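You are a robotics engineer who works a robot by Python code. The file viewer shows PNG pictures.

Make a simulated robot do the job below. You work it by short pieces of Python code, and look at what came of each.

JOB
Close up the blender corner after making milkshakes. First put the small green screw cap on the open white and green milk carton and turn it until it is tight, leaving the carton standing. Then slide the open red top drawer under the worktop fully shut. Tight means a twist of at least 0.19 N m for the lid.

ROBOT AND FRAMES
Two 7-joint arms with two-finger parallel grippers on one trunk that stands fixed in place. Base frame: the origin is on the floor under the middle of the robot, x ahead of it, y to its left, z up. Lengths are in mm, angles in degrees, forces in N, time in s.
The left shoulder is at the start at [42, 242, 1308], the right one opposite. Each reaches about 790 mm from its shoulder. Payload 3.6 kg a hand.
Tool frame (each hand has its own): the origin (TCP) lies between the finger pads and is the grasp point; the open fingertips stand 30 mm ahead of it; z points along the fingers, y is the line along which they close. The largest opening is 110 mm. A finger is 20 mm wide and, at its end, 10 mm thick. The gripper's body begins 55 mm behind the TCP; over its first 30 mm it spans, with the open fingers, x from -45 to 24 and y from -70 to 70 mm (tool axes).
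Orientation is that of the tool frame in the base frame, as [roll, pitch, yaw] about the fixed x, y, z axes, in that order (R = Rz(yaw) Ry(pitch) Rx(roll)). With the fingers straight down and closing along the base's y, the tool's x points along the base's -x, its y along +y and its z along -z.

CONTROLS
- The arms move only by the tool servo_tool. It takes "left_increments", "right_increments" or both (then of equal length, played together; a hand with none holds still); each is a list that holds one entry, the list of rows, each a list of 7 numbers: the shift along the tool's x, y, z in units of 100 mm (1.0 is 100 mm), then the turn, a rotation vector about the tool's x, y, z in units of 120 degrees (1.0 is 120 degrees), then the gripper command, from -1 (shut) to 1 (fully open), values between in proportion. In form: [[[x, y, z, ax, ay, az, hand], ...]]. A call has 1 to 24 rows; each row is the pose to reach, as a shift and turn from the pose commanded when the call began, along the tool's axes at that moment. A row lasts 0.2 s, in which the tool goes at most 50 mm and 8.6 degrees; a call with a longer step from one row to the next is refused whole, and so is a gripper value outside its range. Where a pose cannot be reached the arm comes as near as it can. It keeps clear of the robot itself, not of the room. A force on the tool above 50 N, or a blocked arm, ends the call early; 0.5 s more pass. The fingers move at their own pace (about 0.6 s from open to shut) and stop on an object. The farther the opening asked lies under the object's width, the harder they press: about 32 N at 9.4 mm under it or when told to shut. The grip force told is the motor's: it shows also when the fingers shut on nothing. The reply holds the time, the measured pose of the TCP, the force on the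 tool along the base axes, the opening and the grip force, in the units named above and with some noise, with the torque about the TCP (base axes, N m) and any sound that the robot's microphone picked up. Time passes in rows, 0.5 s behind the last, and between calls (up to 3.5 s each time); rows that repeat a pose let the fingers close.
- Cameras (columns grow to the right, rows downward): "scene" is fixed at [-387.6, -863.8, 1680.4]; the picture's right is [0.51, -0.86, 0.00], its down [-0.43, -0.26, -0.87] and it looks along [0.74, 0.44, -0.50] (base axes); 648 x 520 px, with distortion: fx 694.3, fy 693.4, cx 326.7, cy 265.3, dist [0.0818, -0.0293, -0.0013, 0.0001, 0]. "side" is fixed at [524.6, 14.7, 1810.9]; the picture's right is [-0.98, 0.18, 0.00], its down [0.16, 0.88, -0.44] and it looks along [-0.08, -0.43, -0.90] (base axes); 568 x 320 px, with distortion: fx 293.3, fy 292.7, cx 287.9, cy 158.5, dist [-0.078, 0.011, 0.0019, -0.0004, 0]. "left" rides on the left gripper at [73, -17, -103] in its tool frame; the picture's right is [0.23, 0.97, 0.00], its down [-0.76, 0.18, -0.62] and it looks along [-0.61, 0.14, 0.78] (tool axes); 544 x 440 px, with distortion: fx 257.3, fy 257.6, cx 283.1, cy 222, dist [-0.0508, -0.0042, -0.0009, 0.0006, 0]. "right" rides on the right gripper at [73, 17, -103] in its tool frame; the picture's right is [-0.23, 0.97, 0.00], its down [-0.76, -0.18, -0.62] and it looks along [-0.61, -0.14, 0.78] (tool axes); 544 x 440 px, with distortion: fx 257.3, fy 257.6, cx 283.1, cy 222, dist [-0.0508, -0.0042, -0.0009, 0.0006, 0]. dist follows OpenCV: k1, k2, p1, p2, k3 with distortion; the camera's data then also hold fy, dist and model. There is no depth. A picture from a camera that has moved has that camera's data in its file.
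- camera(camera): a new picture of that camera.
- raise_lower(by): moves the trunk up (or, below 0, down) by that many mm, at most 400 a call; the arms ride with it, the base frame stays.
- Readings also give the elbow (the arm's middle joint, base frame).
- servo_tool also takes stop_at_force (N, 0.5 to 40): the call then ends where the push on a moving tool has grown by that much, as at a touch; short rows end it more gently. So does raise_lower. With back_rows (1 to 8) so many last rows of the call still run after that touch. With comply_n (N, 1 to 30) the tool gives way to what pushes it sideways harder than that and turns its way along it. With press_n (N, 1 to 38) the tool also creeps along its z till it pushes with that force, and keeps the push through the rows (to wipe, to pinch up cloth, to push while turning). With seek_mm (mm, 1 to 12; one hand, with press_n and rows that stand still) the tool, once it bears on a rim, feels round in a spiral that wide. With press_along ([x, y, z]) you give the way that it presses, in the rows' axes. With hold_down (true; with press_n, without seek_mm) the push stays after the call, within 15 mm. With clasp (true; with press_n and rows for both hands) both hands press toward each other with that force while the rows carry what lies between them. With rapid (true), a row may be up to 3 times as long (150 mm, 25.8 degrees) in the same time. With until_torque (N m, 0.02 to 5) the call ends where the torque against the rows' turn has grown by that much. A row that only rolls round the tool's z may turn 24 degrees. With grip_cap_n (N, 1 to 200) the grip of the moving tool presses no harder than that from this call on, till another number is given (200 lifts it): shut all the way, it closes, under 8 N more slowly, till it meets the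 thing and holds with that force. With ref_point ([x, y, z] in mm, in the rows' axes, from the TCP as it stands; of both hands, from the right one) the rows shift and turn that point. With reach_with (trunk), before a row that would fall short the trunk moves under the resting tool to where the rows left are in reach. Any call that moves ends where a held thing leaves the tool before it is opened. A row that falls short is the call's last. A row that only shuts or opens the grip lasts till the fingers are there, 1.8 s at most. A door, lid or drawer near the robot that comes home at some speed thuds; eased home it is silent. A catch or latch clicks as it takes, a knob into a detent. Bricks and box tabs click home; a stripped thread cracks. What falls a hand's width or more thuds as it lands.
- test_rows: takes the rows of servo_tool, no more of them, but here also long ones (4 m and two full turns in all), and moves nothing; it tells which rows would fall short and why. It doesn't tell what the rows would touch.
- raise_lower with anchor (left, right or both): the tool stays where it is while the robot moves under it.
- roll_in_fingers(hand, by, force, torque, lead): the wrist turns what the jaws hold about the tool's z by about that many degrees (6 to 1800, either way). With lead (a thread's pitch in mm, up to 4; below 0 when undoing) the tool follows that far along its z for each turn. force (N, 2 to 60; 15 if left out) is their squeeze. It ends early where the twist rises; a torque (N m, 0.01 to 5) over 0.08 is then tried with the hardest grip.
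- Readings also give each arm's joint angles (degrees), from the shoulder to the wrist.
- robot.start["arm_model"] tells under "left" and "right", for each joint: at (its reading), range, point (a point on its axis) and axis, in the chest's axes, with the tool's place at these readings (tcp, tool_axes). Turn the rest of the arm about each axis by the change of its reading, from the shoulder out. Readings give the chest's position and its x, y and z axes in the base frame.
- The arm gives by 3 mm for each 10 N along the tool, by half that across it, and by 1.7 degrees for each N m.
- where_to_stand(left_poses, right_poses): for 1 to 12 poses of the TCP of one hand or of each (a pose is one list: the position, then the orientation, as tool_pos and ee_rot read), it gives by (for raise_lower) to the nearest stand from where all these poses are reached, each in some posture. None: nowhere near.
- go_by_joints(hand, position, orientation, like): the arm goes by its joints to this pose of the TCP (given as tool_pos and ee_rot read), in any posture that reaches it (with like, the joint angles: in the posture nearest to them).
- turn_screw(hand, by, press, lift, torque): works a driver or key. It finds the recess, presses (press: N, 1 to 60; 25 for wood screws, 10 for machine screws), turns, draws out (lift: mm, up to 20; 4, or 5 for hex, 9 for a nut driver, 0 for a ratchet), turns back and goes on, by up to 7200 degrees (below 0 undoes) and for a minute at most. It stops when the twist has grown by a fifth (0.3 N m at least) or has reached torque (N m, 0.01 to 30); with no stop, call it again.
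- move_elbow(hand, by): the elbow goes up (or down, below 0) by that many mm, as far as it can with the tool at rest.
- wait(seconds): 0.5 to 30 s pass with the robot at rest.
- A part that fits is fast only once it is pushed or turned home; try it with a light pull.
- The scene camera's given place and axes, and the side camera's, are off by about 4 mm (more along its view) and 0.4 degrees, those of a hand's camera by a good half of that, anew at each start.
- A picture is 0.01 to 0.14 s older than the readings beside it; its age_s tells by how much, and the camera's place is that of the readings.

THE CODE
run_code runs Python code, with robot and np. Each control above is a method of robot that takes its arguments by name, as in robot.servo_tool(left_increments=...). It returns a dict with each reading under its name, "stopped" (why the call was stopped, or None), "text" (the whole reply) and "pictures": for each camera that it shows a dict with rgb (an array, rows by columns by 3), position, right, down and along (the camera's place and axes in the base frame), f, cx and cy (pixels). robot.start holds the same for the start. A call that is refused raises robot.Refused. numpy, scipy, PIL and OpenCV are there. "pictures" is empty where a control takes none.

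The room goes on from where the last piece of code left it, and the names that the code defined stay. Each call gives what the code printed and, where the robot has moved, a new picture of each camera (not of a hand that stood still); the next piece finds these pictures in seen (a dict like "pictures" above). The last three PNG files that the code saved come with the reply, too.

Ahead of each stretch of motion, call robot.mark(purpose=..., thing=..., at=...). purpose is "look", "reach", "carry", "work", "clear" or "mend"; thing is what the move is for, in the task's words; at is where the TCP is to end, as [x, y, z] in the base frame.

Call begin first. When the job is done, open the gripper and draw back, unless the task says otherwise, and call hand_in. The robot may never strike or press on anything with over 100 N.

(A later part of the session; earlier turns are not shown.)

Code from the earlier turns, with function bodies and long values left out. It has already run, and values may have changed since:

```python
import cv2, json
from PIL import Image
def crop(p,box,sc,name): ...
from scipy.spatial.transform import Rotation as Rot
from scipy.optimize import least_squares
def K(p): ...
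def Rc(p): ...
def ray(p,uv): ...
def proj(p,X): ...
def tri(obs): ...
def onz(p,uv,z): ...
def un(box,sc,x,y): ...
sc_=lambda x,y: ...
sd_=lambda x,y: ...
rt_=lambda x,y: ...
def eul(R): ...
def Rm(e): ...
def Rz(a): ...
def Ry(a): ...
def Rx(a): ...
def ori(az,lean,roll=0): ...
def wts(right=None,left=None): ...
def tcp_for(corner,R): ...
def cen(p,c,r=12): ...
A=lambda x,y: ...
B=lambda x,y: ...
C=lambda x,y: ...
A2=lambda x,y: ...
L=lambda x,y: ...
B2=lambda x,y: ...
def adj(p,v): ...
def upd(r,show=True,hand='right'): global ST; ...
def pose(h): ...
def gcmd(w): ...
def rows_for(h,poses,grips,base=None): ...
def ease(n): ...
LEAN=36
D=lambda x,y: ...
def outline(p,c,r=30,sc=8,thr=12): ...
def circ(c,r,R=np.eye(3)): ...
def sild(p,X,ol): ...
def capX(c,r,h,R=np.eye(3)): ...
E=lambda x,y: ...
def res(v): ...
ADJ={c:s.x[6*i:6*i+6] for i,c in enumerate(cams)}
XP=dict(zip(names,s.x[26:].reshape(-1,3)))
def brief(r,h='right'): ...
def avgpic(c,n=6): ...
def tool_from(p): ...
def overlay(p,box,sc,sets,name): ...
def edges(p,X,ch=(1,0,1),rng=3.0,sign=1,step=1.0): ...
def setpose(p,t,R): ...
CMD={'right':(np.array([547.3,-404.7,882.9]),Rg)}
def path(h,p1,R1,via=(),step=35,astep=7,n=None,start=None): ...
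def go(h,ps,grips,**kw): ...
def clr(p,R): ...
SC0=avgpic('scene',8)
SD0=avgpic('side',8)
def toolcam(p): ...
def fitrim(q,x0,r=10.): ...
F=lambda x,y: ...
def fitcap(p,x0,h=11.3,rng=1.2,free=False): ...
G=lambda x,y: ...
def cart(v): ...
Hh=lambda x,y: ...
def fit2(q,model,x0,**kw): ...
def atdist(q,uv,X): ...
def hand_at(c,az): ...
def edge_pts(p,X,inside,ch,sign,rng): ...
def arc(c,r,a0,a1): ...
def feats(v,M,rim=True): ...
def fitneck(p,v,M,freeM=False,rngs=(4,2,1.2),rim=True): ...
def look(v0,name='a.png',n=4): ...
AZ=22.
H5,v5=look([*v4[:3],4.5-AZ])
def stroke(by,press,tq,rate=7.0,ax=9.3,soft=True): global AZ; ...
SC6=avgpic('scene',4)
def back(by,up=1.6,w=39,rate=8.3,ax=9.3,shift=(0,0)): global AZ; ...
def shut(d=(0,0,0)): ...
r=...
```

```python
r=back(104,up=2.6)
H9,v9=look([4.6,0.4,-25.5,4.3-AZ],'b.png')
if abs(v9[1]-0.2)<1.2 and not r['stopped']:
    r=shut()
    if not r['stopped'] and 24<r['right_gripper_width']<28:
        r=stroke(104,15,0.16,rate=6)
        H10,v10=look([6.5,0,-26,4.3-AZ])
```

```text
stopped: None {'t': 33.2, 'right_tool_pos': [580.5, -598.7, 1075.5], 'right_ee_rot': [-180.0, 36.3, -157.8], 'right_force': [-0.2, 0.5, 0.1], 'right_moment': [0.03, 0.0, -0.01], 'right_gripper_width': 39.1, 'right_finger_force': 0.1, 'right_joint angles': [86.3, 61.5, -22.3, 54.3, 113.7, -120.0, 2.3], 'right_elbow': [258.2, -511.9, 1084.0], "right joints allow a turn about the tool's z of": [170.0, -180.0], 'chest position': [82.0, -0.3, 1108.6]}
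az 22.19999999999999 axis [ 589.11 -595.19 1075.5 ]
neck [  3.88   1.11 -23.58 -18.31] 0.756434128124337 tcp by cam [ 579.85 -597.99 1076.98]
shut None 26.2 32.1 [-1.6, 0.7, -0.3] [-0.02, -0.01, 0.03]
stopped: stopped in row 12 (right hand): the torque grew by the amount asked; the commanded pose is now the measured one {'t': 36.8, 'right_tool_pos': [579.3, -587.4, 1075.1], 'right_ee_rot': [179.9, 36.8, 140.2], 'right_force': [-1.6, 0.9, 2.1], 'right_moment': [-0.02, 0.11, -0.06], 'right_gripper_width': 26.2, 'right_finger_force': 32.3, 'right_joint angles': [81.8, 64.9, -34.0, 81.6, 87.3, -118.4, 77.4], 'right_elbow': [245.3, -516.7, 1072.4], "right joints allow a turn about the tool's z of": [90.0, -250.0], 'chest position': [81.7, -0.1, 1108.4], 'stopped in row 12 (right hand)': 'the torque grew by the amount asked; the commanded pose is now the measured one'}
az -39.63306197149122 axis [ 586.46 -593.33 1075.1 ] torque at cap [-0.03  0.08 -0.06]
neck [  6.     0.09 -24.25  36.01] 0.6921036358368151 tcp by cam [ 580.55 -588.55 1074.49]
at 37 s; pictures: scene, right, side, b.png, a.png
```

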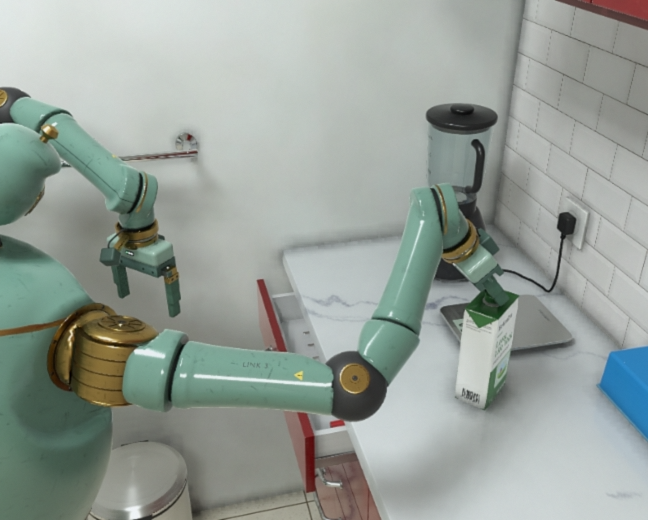

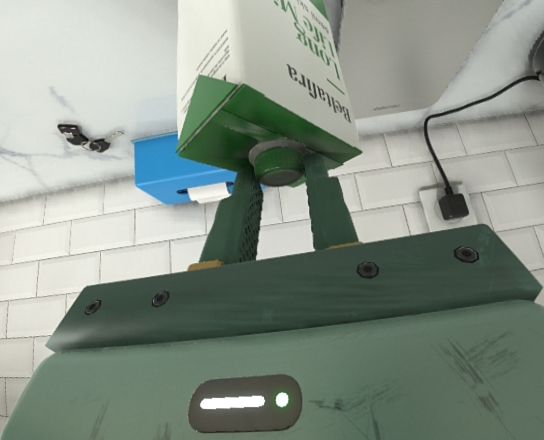

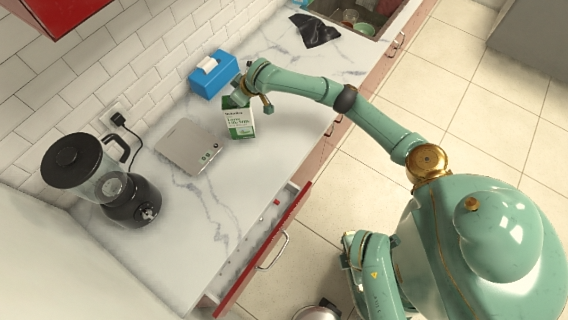

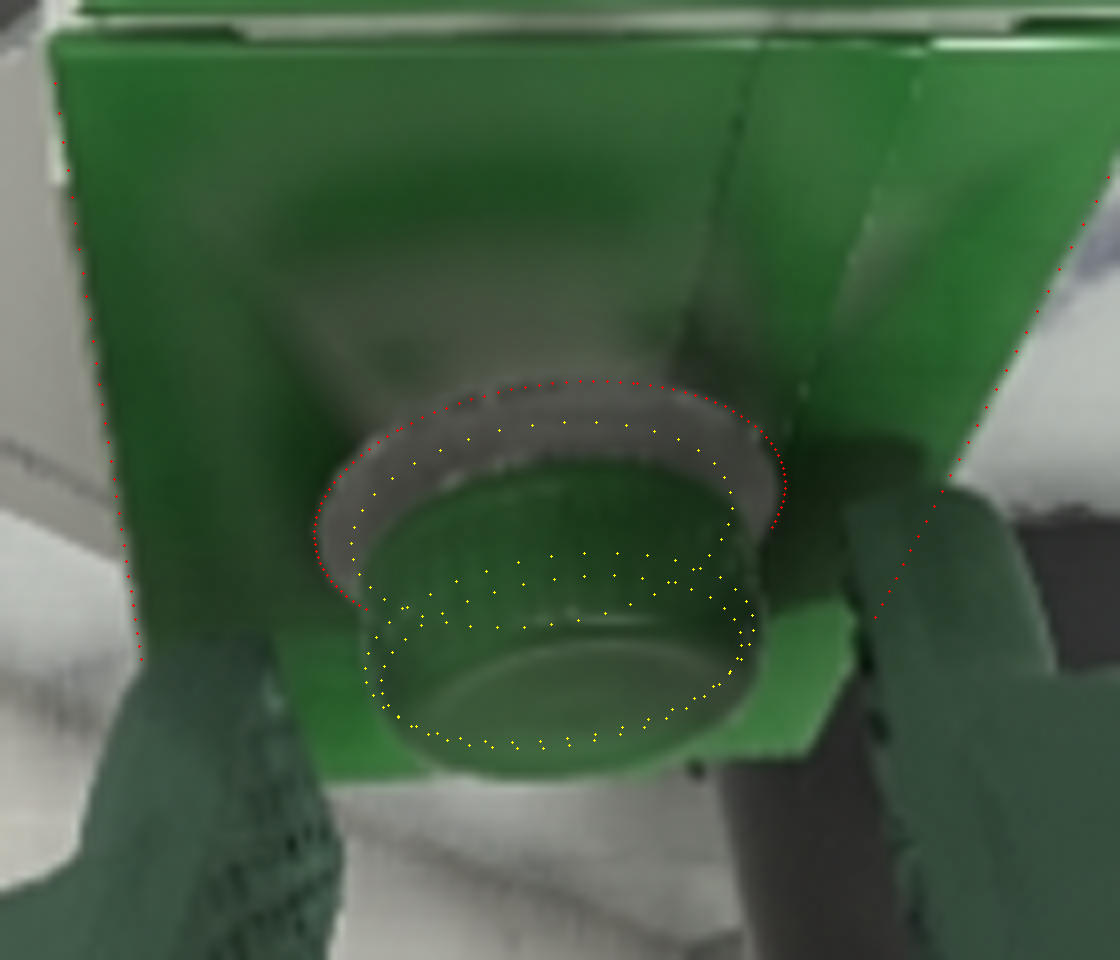

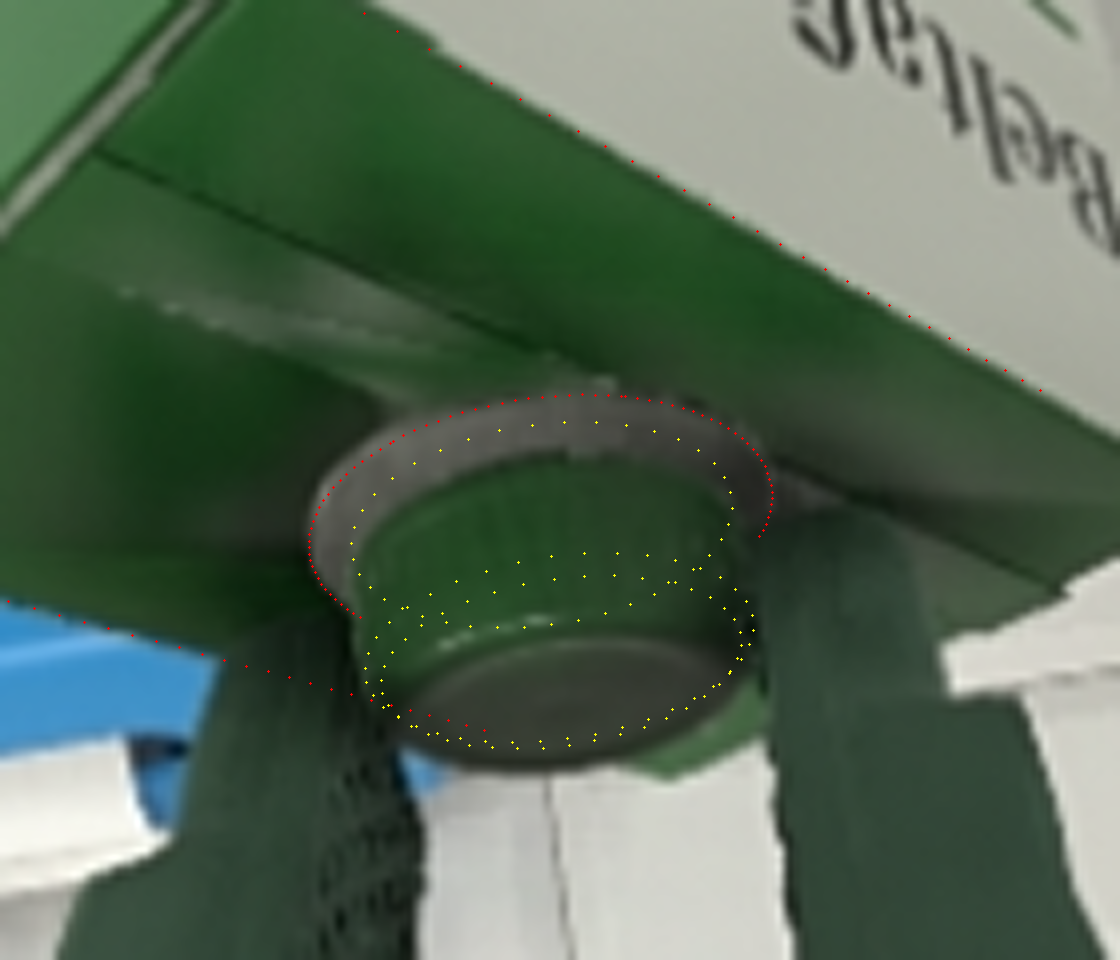

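```python
def snug(angles,press,tq,ax=9.3):
    global AZ
    R0=ori(0,LEAN);dn=pose('right')[1].T@np.array([0,0,-1.]);ref=R0.T@np.array([ax,0,-27.])
    rows=[[0.,0.,0.,*map(float,dn*x/120),-1.] for x in angles]
    r=upd(robot.servo_tool(right_increments=[rows],ref_point=[float(v) for v in ref],press_n=press,press_along=[float(v) for v in dn],until_torque=tq),False)
    brief(r);p,R=pose('right');AZ=np.degrees(np.arctan2(-R[0,1],R[1,1]));CMD['right']=(p,R)
    print('az',AZ,'axis',p+Rz(AZ)@[ax,0,0],'torque at cap',np.round(1000*(np.array(r['right_moment'])+np.cross(-(Rz(AZ)@[ax,0,-27])/1000,r['right_force']))),'mNm');return r
r=snug([0,0,0,0,0.7,1.4,2.1,2.8,3.5,3.5,3.5],24,0.36)
H11,v11=look([*v10[:3],v10[3]+2])
```

```text
stopped: None {'t': 39.2, 'right_tool_pos': [577.1, -586.7, 1075.3], 'right_ee_rot': [179.9, 38.2, 137.3], 'right_force': [2.8, -3.8, 24.3], 'right_mean force': [2.85, -3.9, 23.88], 'right_moment': [-0.26, -0.17, 0.03], 'right_gripper_width': 26.2, 'right_finger_force': 31.9, 'right_joint angles': [81.2, 64.9, -34.6, 82.7, 85.3, -118.7, 81.2], 'right_elbow': [246.6, -516.0, 1070.8], "right joints allow a turn about the tool's z of": [90.0, -250.0], 'chest position': [79.7, 1.3, 1109.3]}
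az -42.63815912168529 axis [ 583.94 -593.   1075.3 ] torque at cap [-4. 72. 38.] mNm
neck [  6.99  -0.14 -24.93  37.4 ] 0.8239397328467191 tcp by cam [ 578.17 -586.55 1074.68]
at 39 s; pictures: scene, right, side, a.png
```

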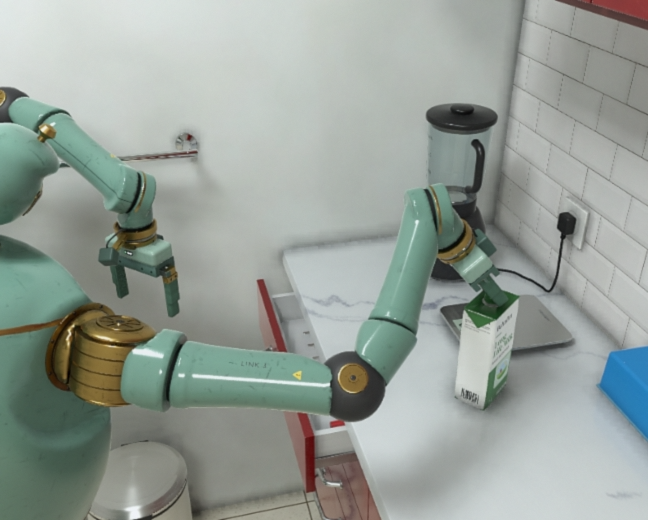

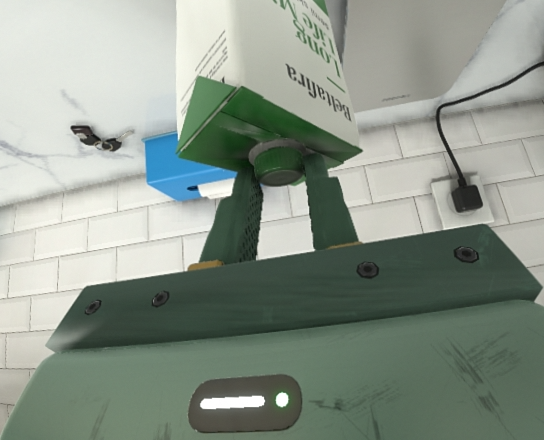

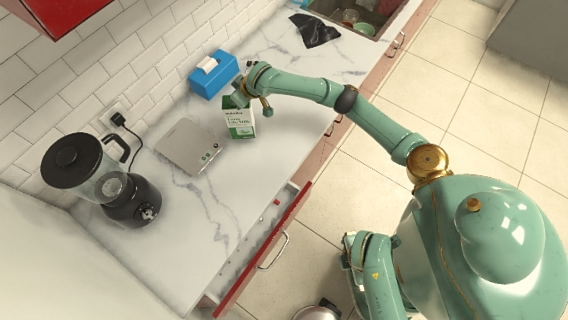

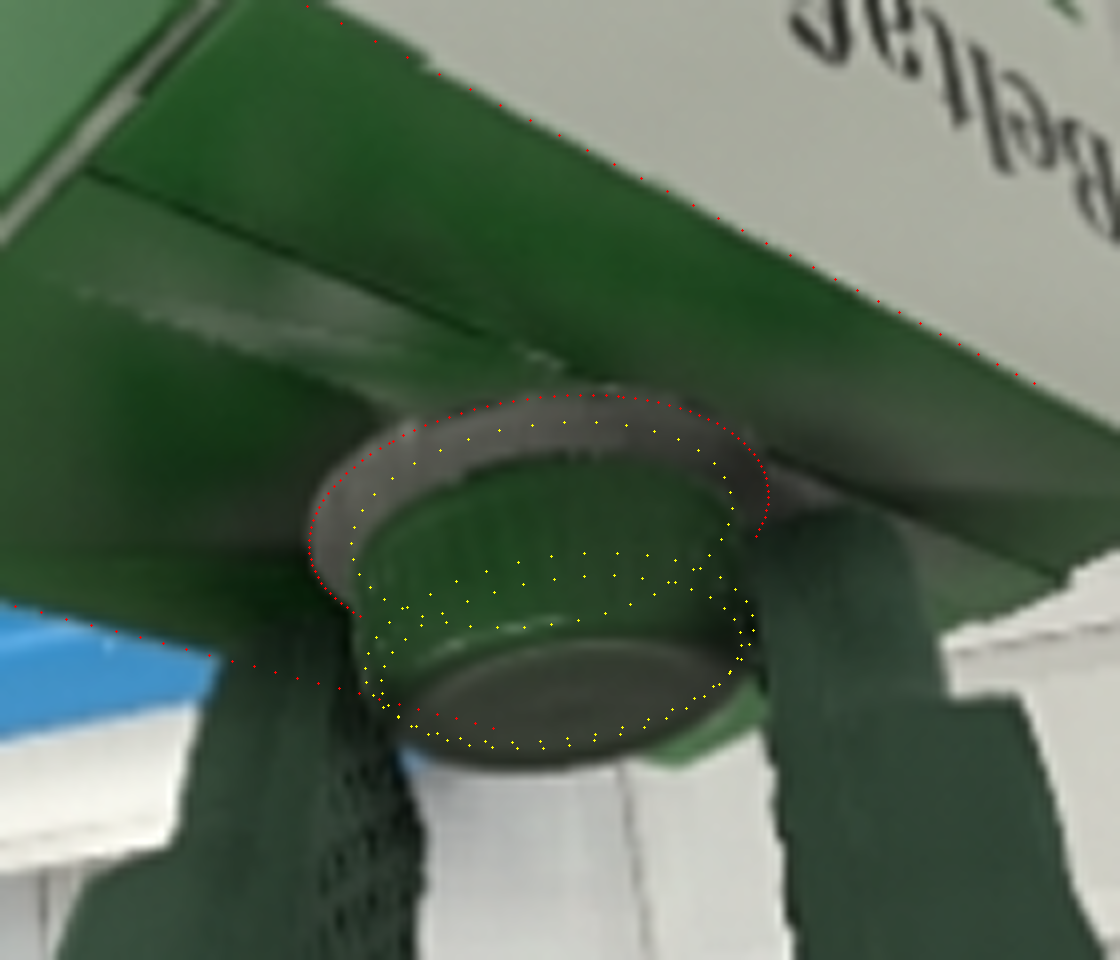

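```python
SC11=avgpic('scene',8);SD11=avgpic('side',8)
def two(a,b,box,sc,name):
    x0,y0,x1,y1=box;Image.fromarray(np.hstack([cv2.resize(p['rgb'][y0:y1,x0:x1],None,fx=sc,fy=sc,interpolation=cv2.INTER_CUBIC) for p in(a,b)])).save(name)
two(SC0,SC11,(445,275,530,420),7,'a.png');two(SD0,SD11,(212,85,264,148),12,'b.png')
two(H10,H11,(160,0,380,200),3,'c.png')
```

```text
at 39 s; pictures: a.png, b.png, c.png
```

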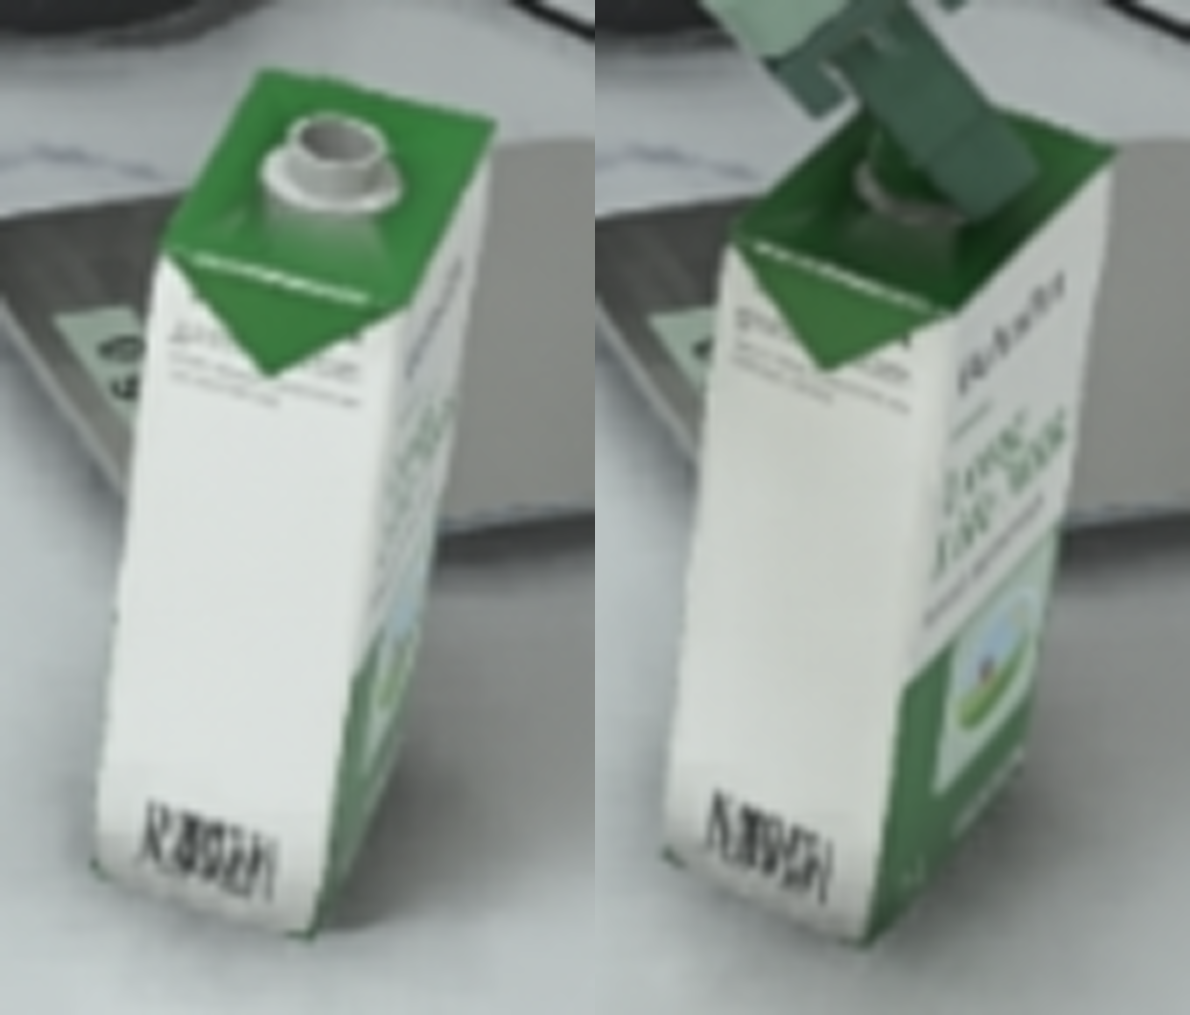

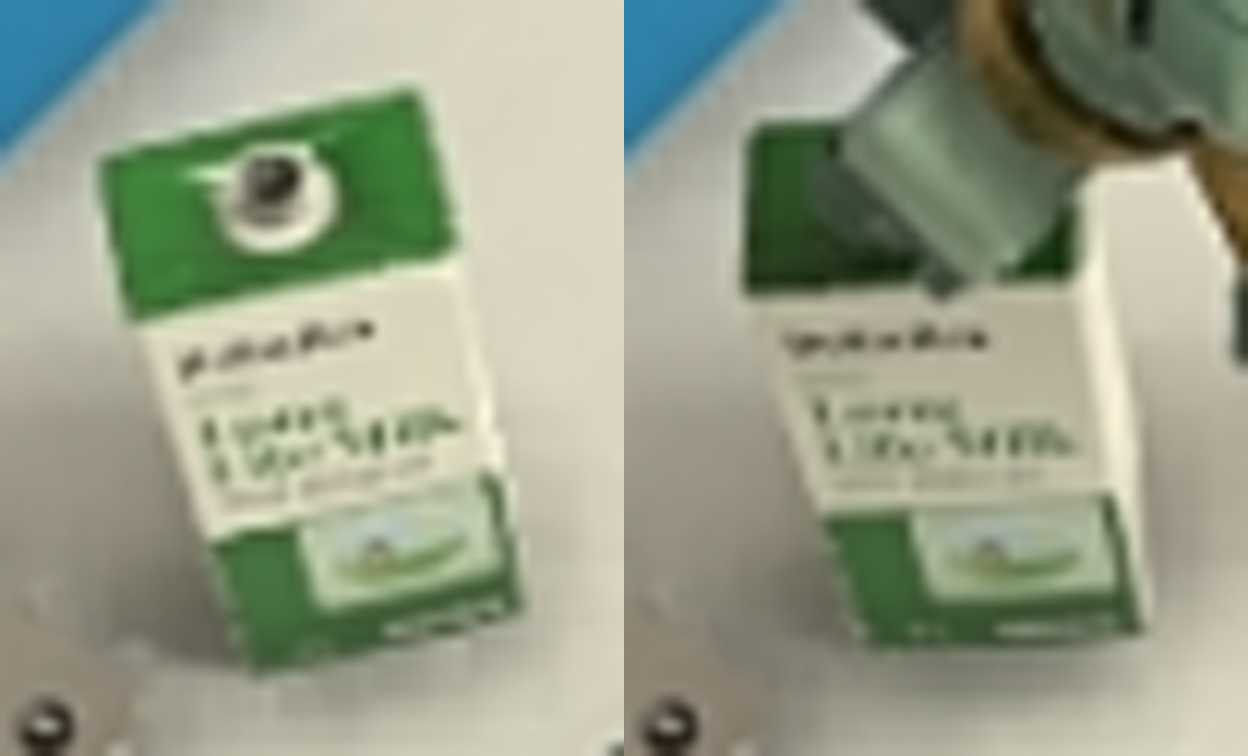

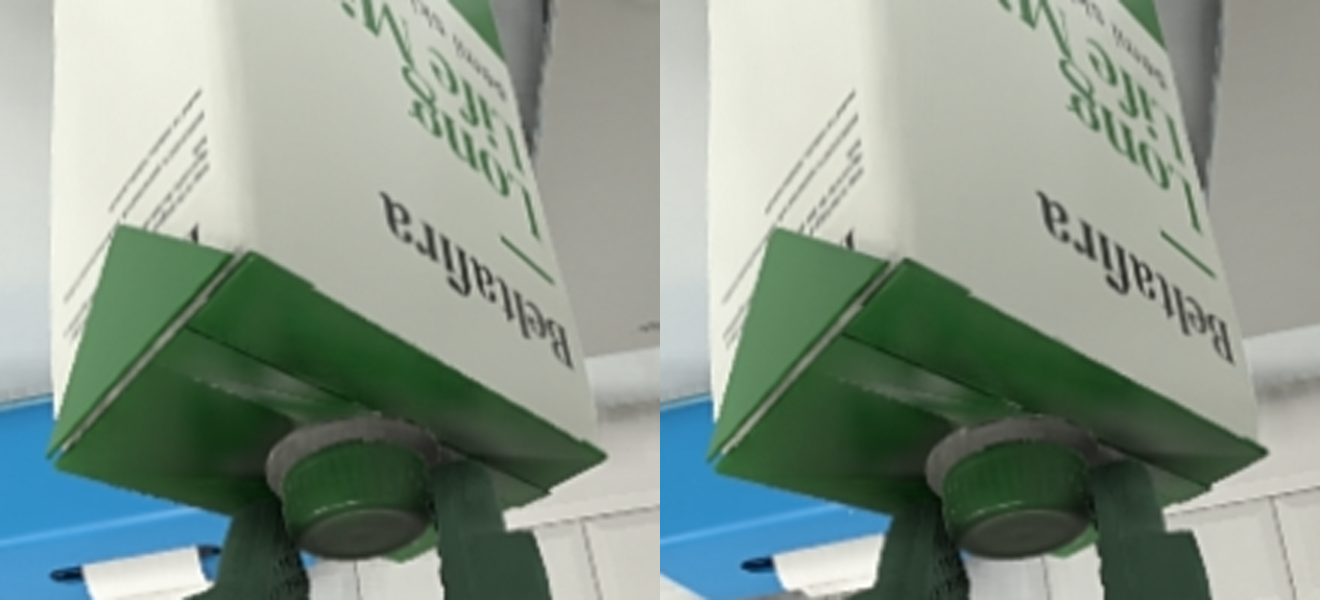

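```python
a0=lambda x,y:un((445,275),7,x,y);a1=lambda x,y:un((445,275),7,x-595,y);b0=lambda x,y:un((212,85),12,x,y);b1=lambda x,y:un((212,85),12,x-624,y)
qs=adj(SC0,ADJ['scene']);qd=adj(SD0,ADJ['side'])
obs=[(qs,'tnl',a0(163,250),a1(728,238)),(qs,'tnr',a0(407,305),a1(957,314)),(qs,'tfr',a0(497,122),a1(1117,152)),(qs,'bnl',a0(91,870),a1(661,857)),(qs,'bnr',a0(314,939),a1(868,947)),
(qd,'tfl',b0(130,322),b1(743,297)),(qd,'tnl',b0(458,254),b1(1078,277)),(qd,'tfr',b0(98,158),b1(748,124)),(qd,'bfl',b0(256,677),b1(868,648)),(qd,'bnl',b0(524,613),b1(1146,633))]
c0=np.array([589,-594,850.])
def rr_(v):
    R=Rot.from_rotvec(v[3:],degrees=True).as_matrix();r=[]
    for q,n,u0,u1 in obs: r+=list(proj(q,c0+v[:3]+R@(XP[n]-c0))[0]-proj(q,XP[n])[0]-(np.array(u1)-u0))
    return np.r_[r,v[2]-.3]
f=least_squares(rr_,np.zeros(6));print(f.x,np.std(f.fun),'neck over base',Rot.from_rotvec(f.x[3:],degrees=True).apply([0,0,200]))
```

```text
[ -3.46  -1.07   0.13  -0.09  -0.07 -10.99] 0.20665116099876715 neck over base [ -0.2    0.35 200.  ]
at 39 s; pictures: none, as the robot has not moved
```

```python
R0=ori(0,LEAN);dn=R0.T@np.array([0,0,-1.])
r=upd(robot.servo_tool(right_increments=[[[0,0,0,0,0,0,-1.]]*4],press_n=1.5,press_along=[float(v) for v in dn]),False);brief(r)
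```

```text
stopped: None {'t': 40.2, 'right_tool_pos': [581.1, -588.3, 1074.4], 'right_ee_rot': [-179.4, 37.3, 137.5], 'right_force': [-1.1, -1.1, 2.2], 'right_mean force': [-1.14, -1.16, 7.9], 'right_moment': [-0.26, 0.03, -0.07], 'right_gripper_width': 26.2, 'right_finger_force': 31.8, 'right_joint angles': [82.5, 64.0, -35.0, 81.6, 85.9, -120.5, 81.4], 'right_elbow': [250.0, -514.8, 1071.1], "right joints allow a turn about the tool's z of": [90.0, -250.0], 'chest position': [81.3, 0.7, 1107.8]}
at 40 s; pictures: scene, side
```

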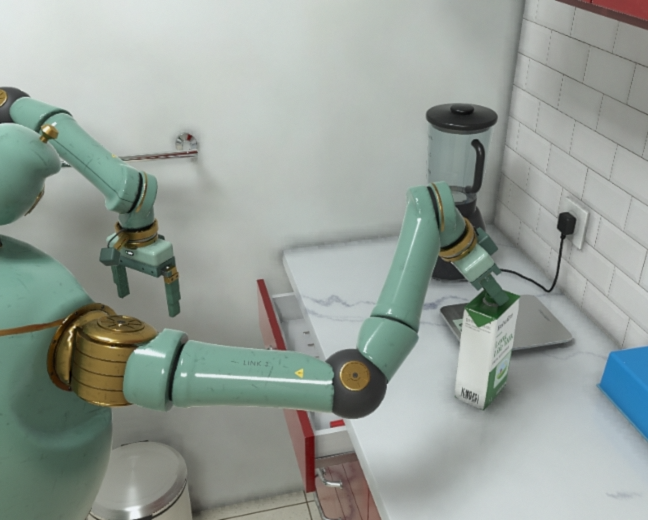

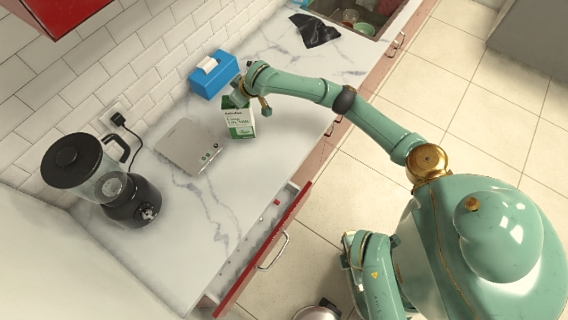

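```python
u=-dn*3.6/100
r=upd(robot.servo_tool(right_increments=[[[*map(float,u*.2),0,0,0,gcmd(37)],[*map(float,u*.5),0,0,0,gcmd(37)],[*map(float,u),0,0,0,gcmd(37)]]]),False);brief(r)
H12,v12=look([4,0,-26.5,36.5],n=6)
crop(H12,(230,110,330,200),11,'b.png')
```

```text
stopped: None {'t': 41.3, 'right_tool_pos': [581.2, -587.0, 1078.1], 'right_ee_rot': [180.0, 36.9, 137.0], 'right_force': [0.3, -0.6, 0.3], 'right_moment': [0.04, 0.02, 0.02], 'right_gripper_width': 36.9, 'right_finger_force': 0.0, 'right_joint angles': [82.9, 63.9, -34.8, 81.0, 86.4, -120.7, 81.3], 'right_elbow': [252.0, -511.5, 1072.8], "right joints allow a turn about the tool's z of": [90.0, -250.0], 'chest position': [81.7, 0.5, 1107.8]}
neck [  4.09  -0.95 -26.11  36.81] 0.7451243758085497 tcp by cam [ 579.68 -588.77 1076.1 ]
at 41 s; pictures: scene, right, side, a.png, b.png
```

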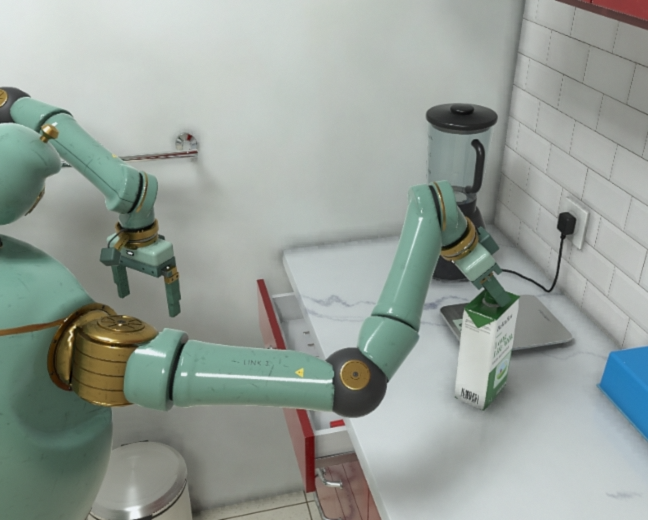

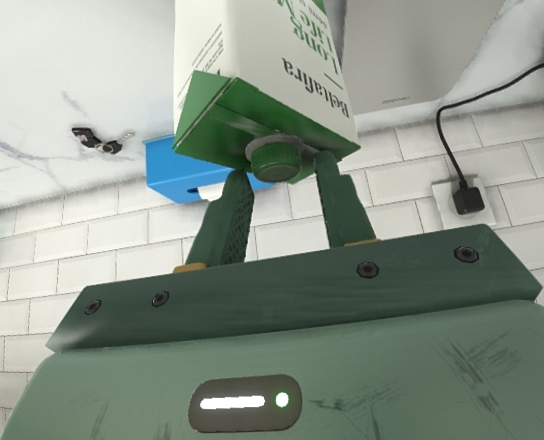

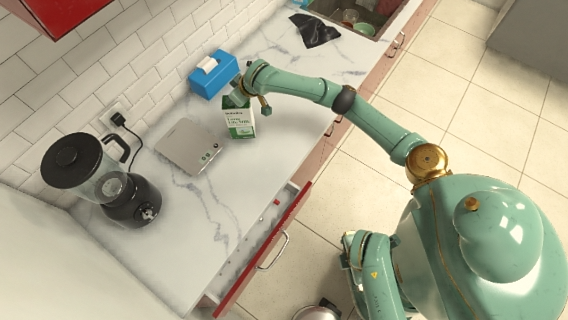

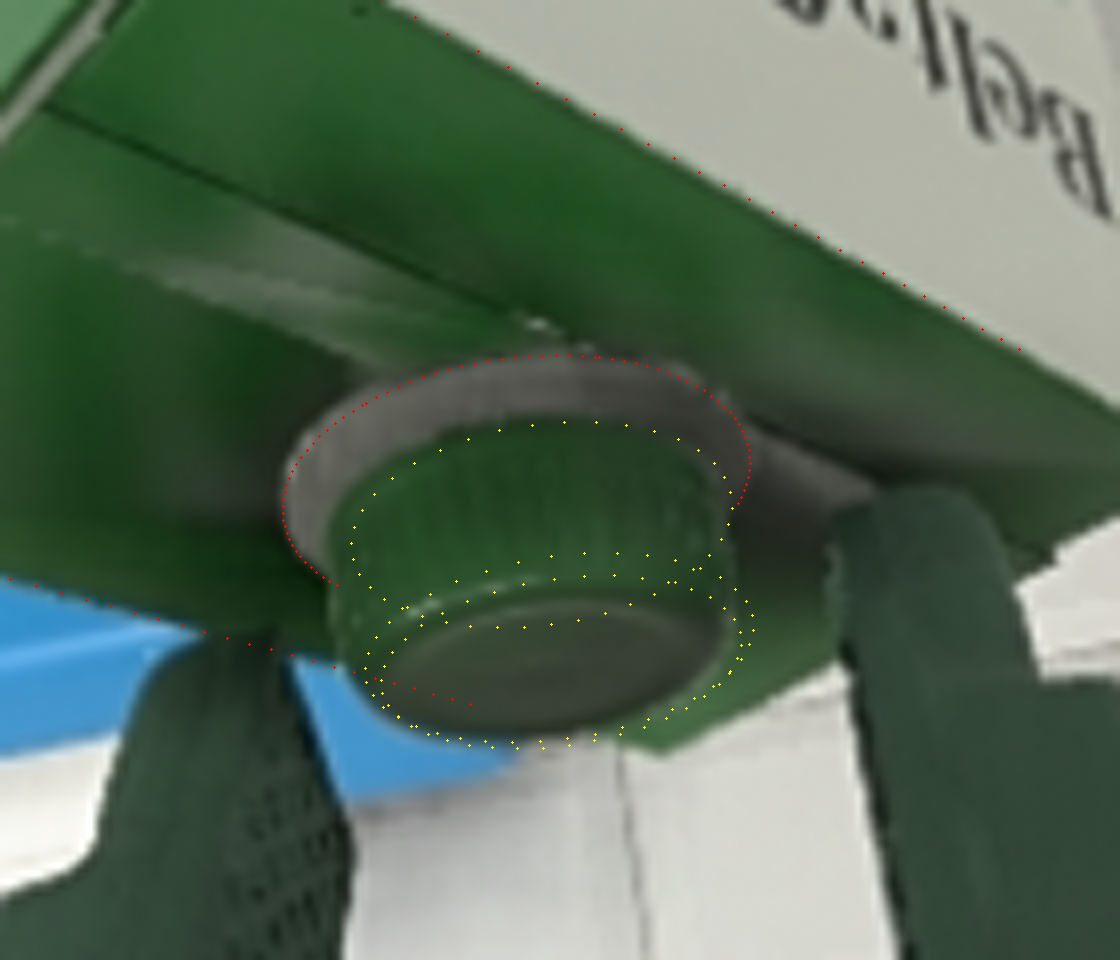

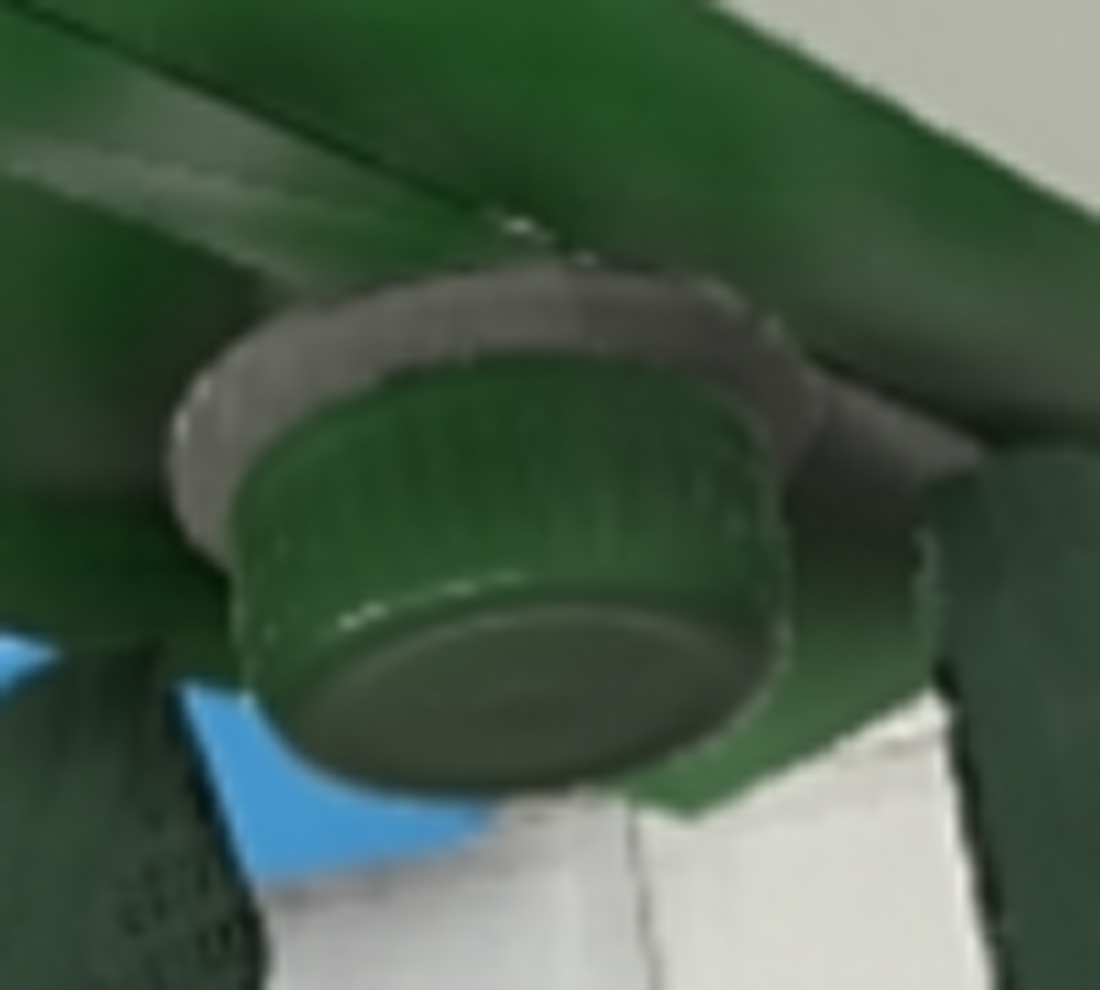

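```python
r=shut((-0.6,-1.3,0))
if not r['stopped'] and 24<r['right_gripper_width']<28:
    H13=avgpic('right',4)
    Rn=pose('right')[1];sh=Rn.T@np.array([4.4,-2.3,0])/100;dn=Rn.T@np.array([0,0,-1.])
    rows=[[*map(float,sh*s),0,0,0,-1.] for s in(.25,.5,.7,.85,.95,1,1)]
    r=upd(robot.servo_tool(right_increments=[rows],press_n=30,press_along=[float(v) for v in dn]),False);brief(r)
    H14,v14=look([5,0.2,-26.1,36.8]);two(H13,H14,(160,40,380,200),3,'b.png')
```

```text
shut None 26.0 31.8 [-0.5, 0.1, 0.1] [0.06, -0.02, -0.06]
stopped: None {'t': 43.4, 'right_tool_pos': [579.5, -587.6, 1076.7], 'right_ee_rot': [179.4, 38.2, 136.5], 'right_force': [-0.9, -0.8, 30.0], 'right_moment': [-0.14, -0.11, -0.05], 'right_gripper_width': 26.0, 'right_finger_force': 32.1, 'right_joint angles': [81.7, 64.3, -34.4, 81.5, 84.9, -118.6, 80.8], 'right_elbow': [247.1, -516.1, 1073.2], "right joints allow a turn about the tool's z of": [90.0, -250.0], 'chest position': [79.7, 2.2, 1108.6]}
neck [  4.79  -0.08 -26.37  37.89] 0.686488272308906 tcp by cam [ 580.   -588.97 1076.44]
at 43 s; pictures: scene, right, side, a.png, b.png
```

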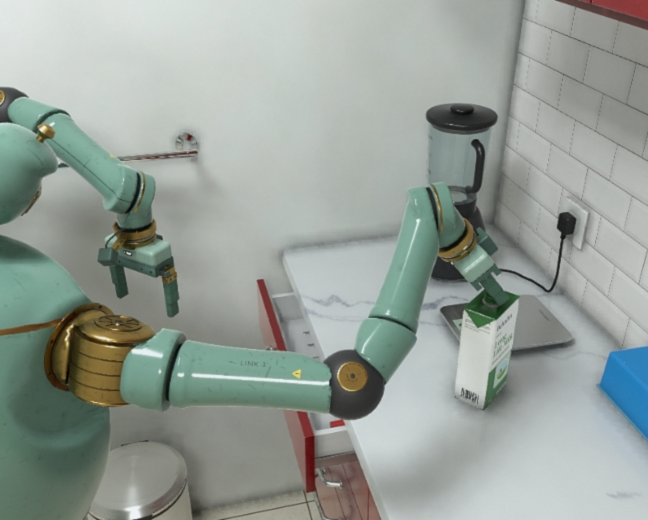

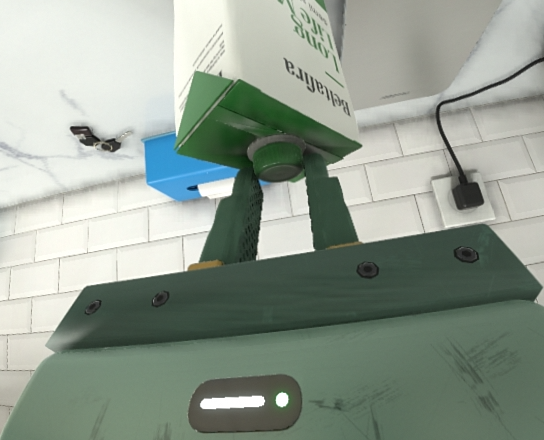

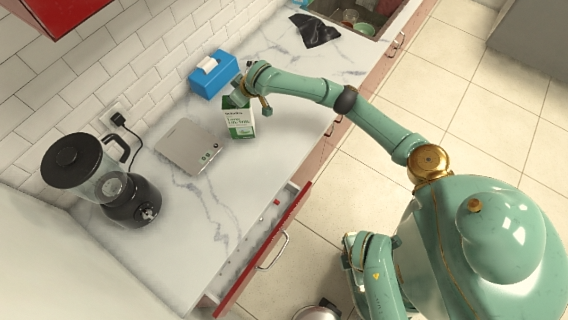

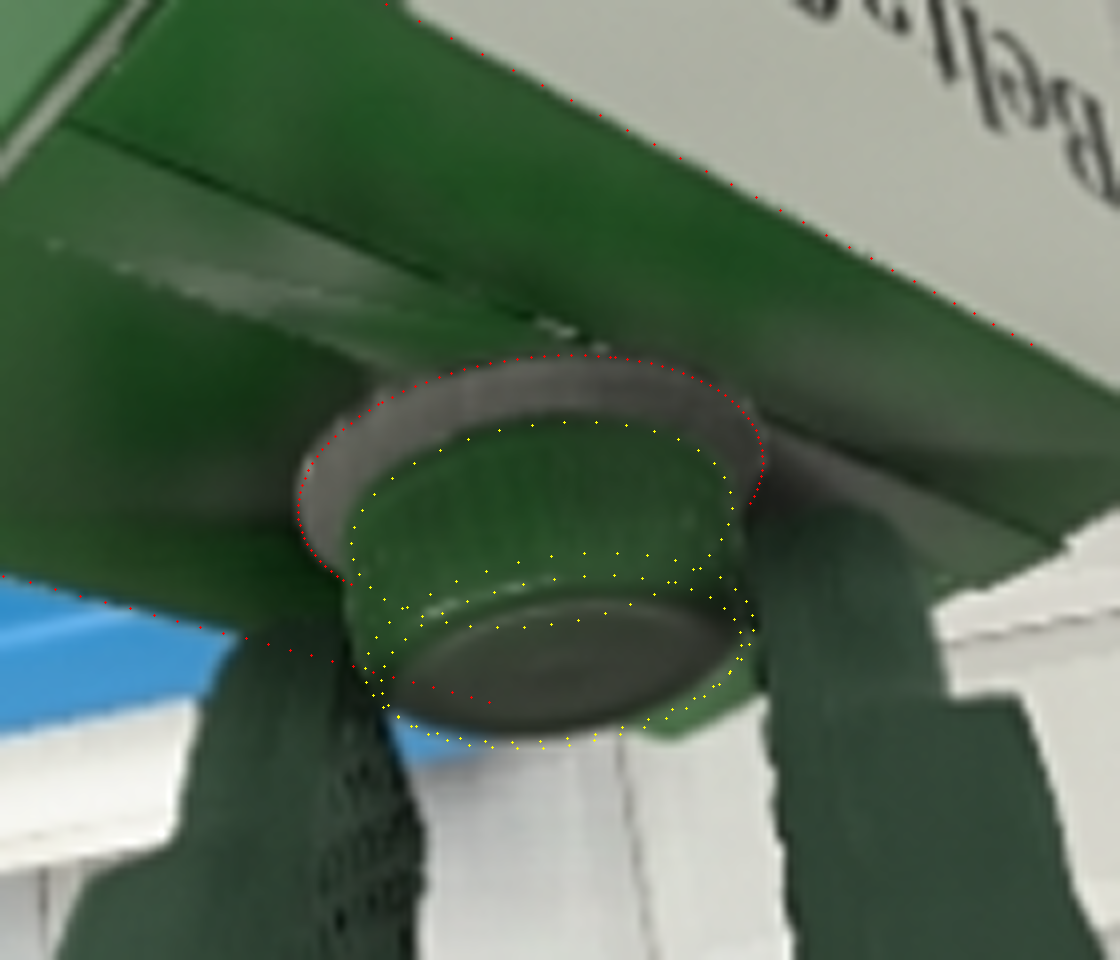

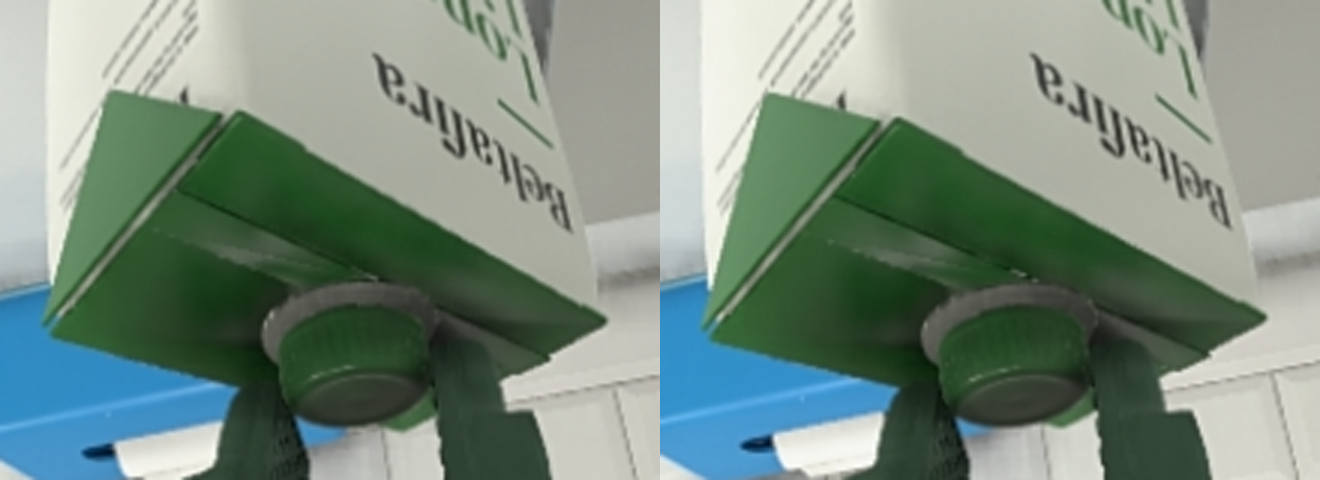

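```python
SC14=avgpic('scene',6)
r=snug([1,2,3,4,5,6],30,0.33)
H15,v15=look([*v14[:3],v14[3]+1]);two(H14,H15,(160,40,380,200),3,'b.png')
SC15=avgpic('scene',6);two(SC14,SC15,(445,275,530,420),7,'c.png')
```

```text
stopped: None {'t': 45.8, 'right_tool_pos': [579.8, -586.1, 1076.5], 'right_ee_rot': [179.8, 38.0, 131.5], 'right_force': [-1.2, -1.0, 29.9], 'right_moment': [-0.27, -0.14, 0.25], 'right_gripper_width': 26.0, 'right_finger_force': 32.5, 'right_joint angles': [83.2, 62.6, -35.9, 80.7, 83.8, -122.7, 87.6], 'right_elbow': [257.3, -510.0, 1072.8], "right joints allow a turn about the tool's z of": [80.0, -260.0], 'chest position': [79.8, 2.0, 1108.5]}
az -48.3768673943855 axis [ 585.98 -593.05 1076.5 ] torque at cap [-35.  12. 265.] mNm
neck [  5.69  -0.26 -26.74  42.89] 0.7514768154455312 tcp by cam [ 579.85 -589.49 1077.02]
at 46 s; pictures: scene, right, side, a.png, b.png, c.png
```

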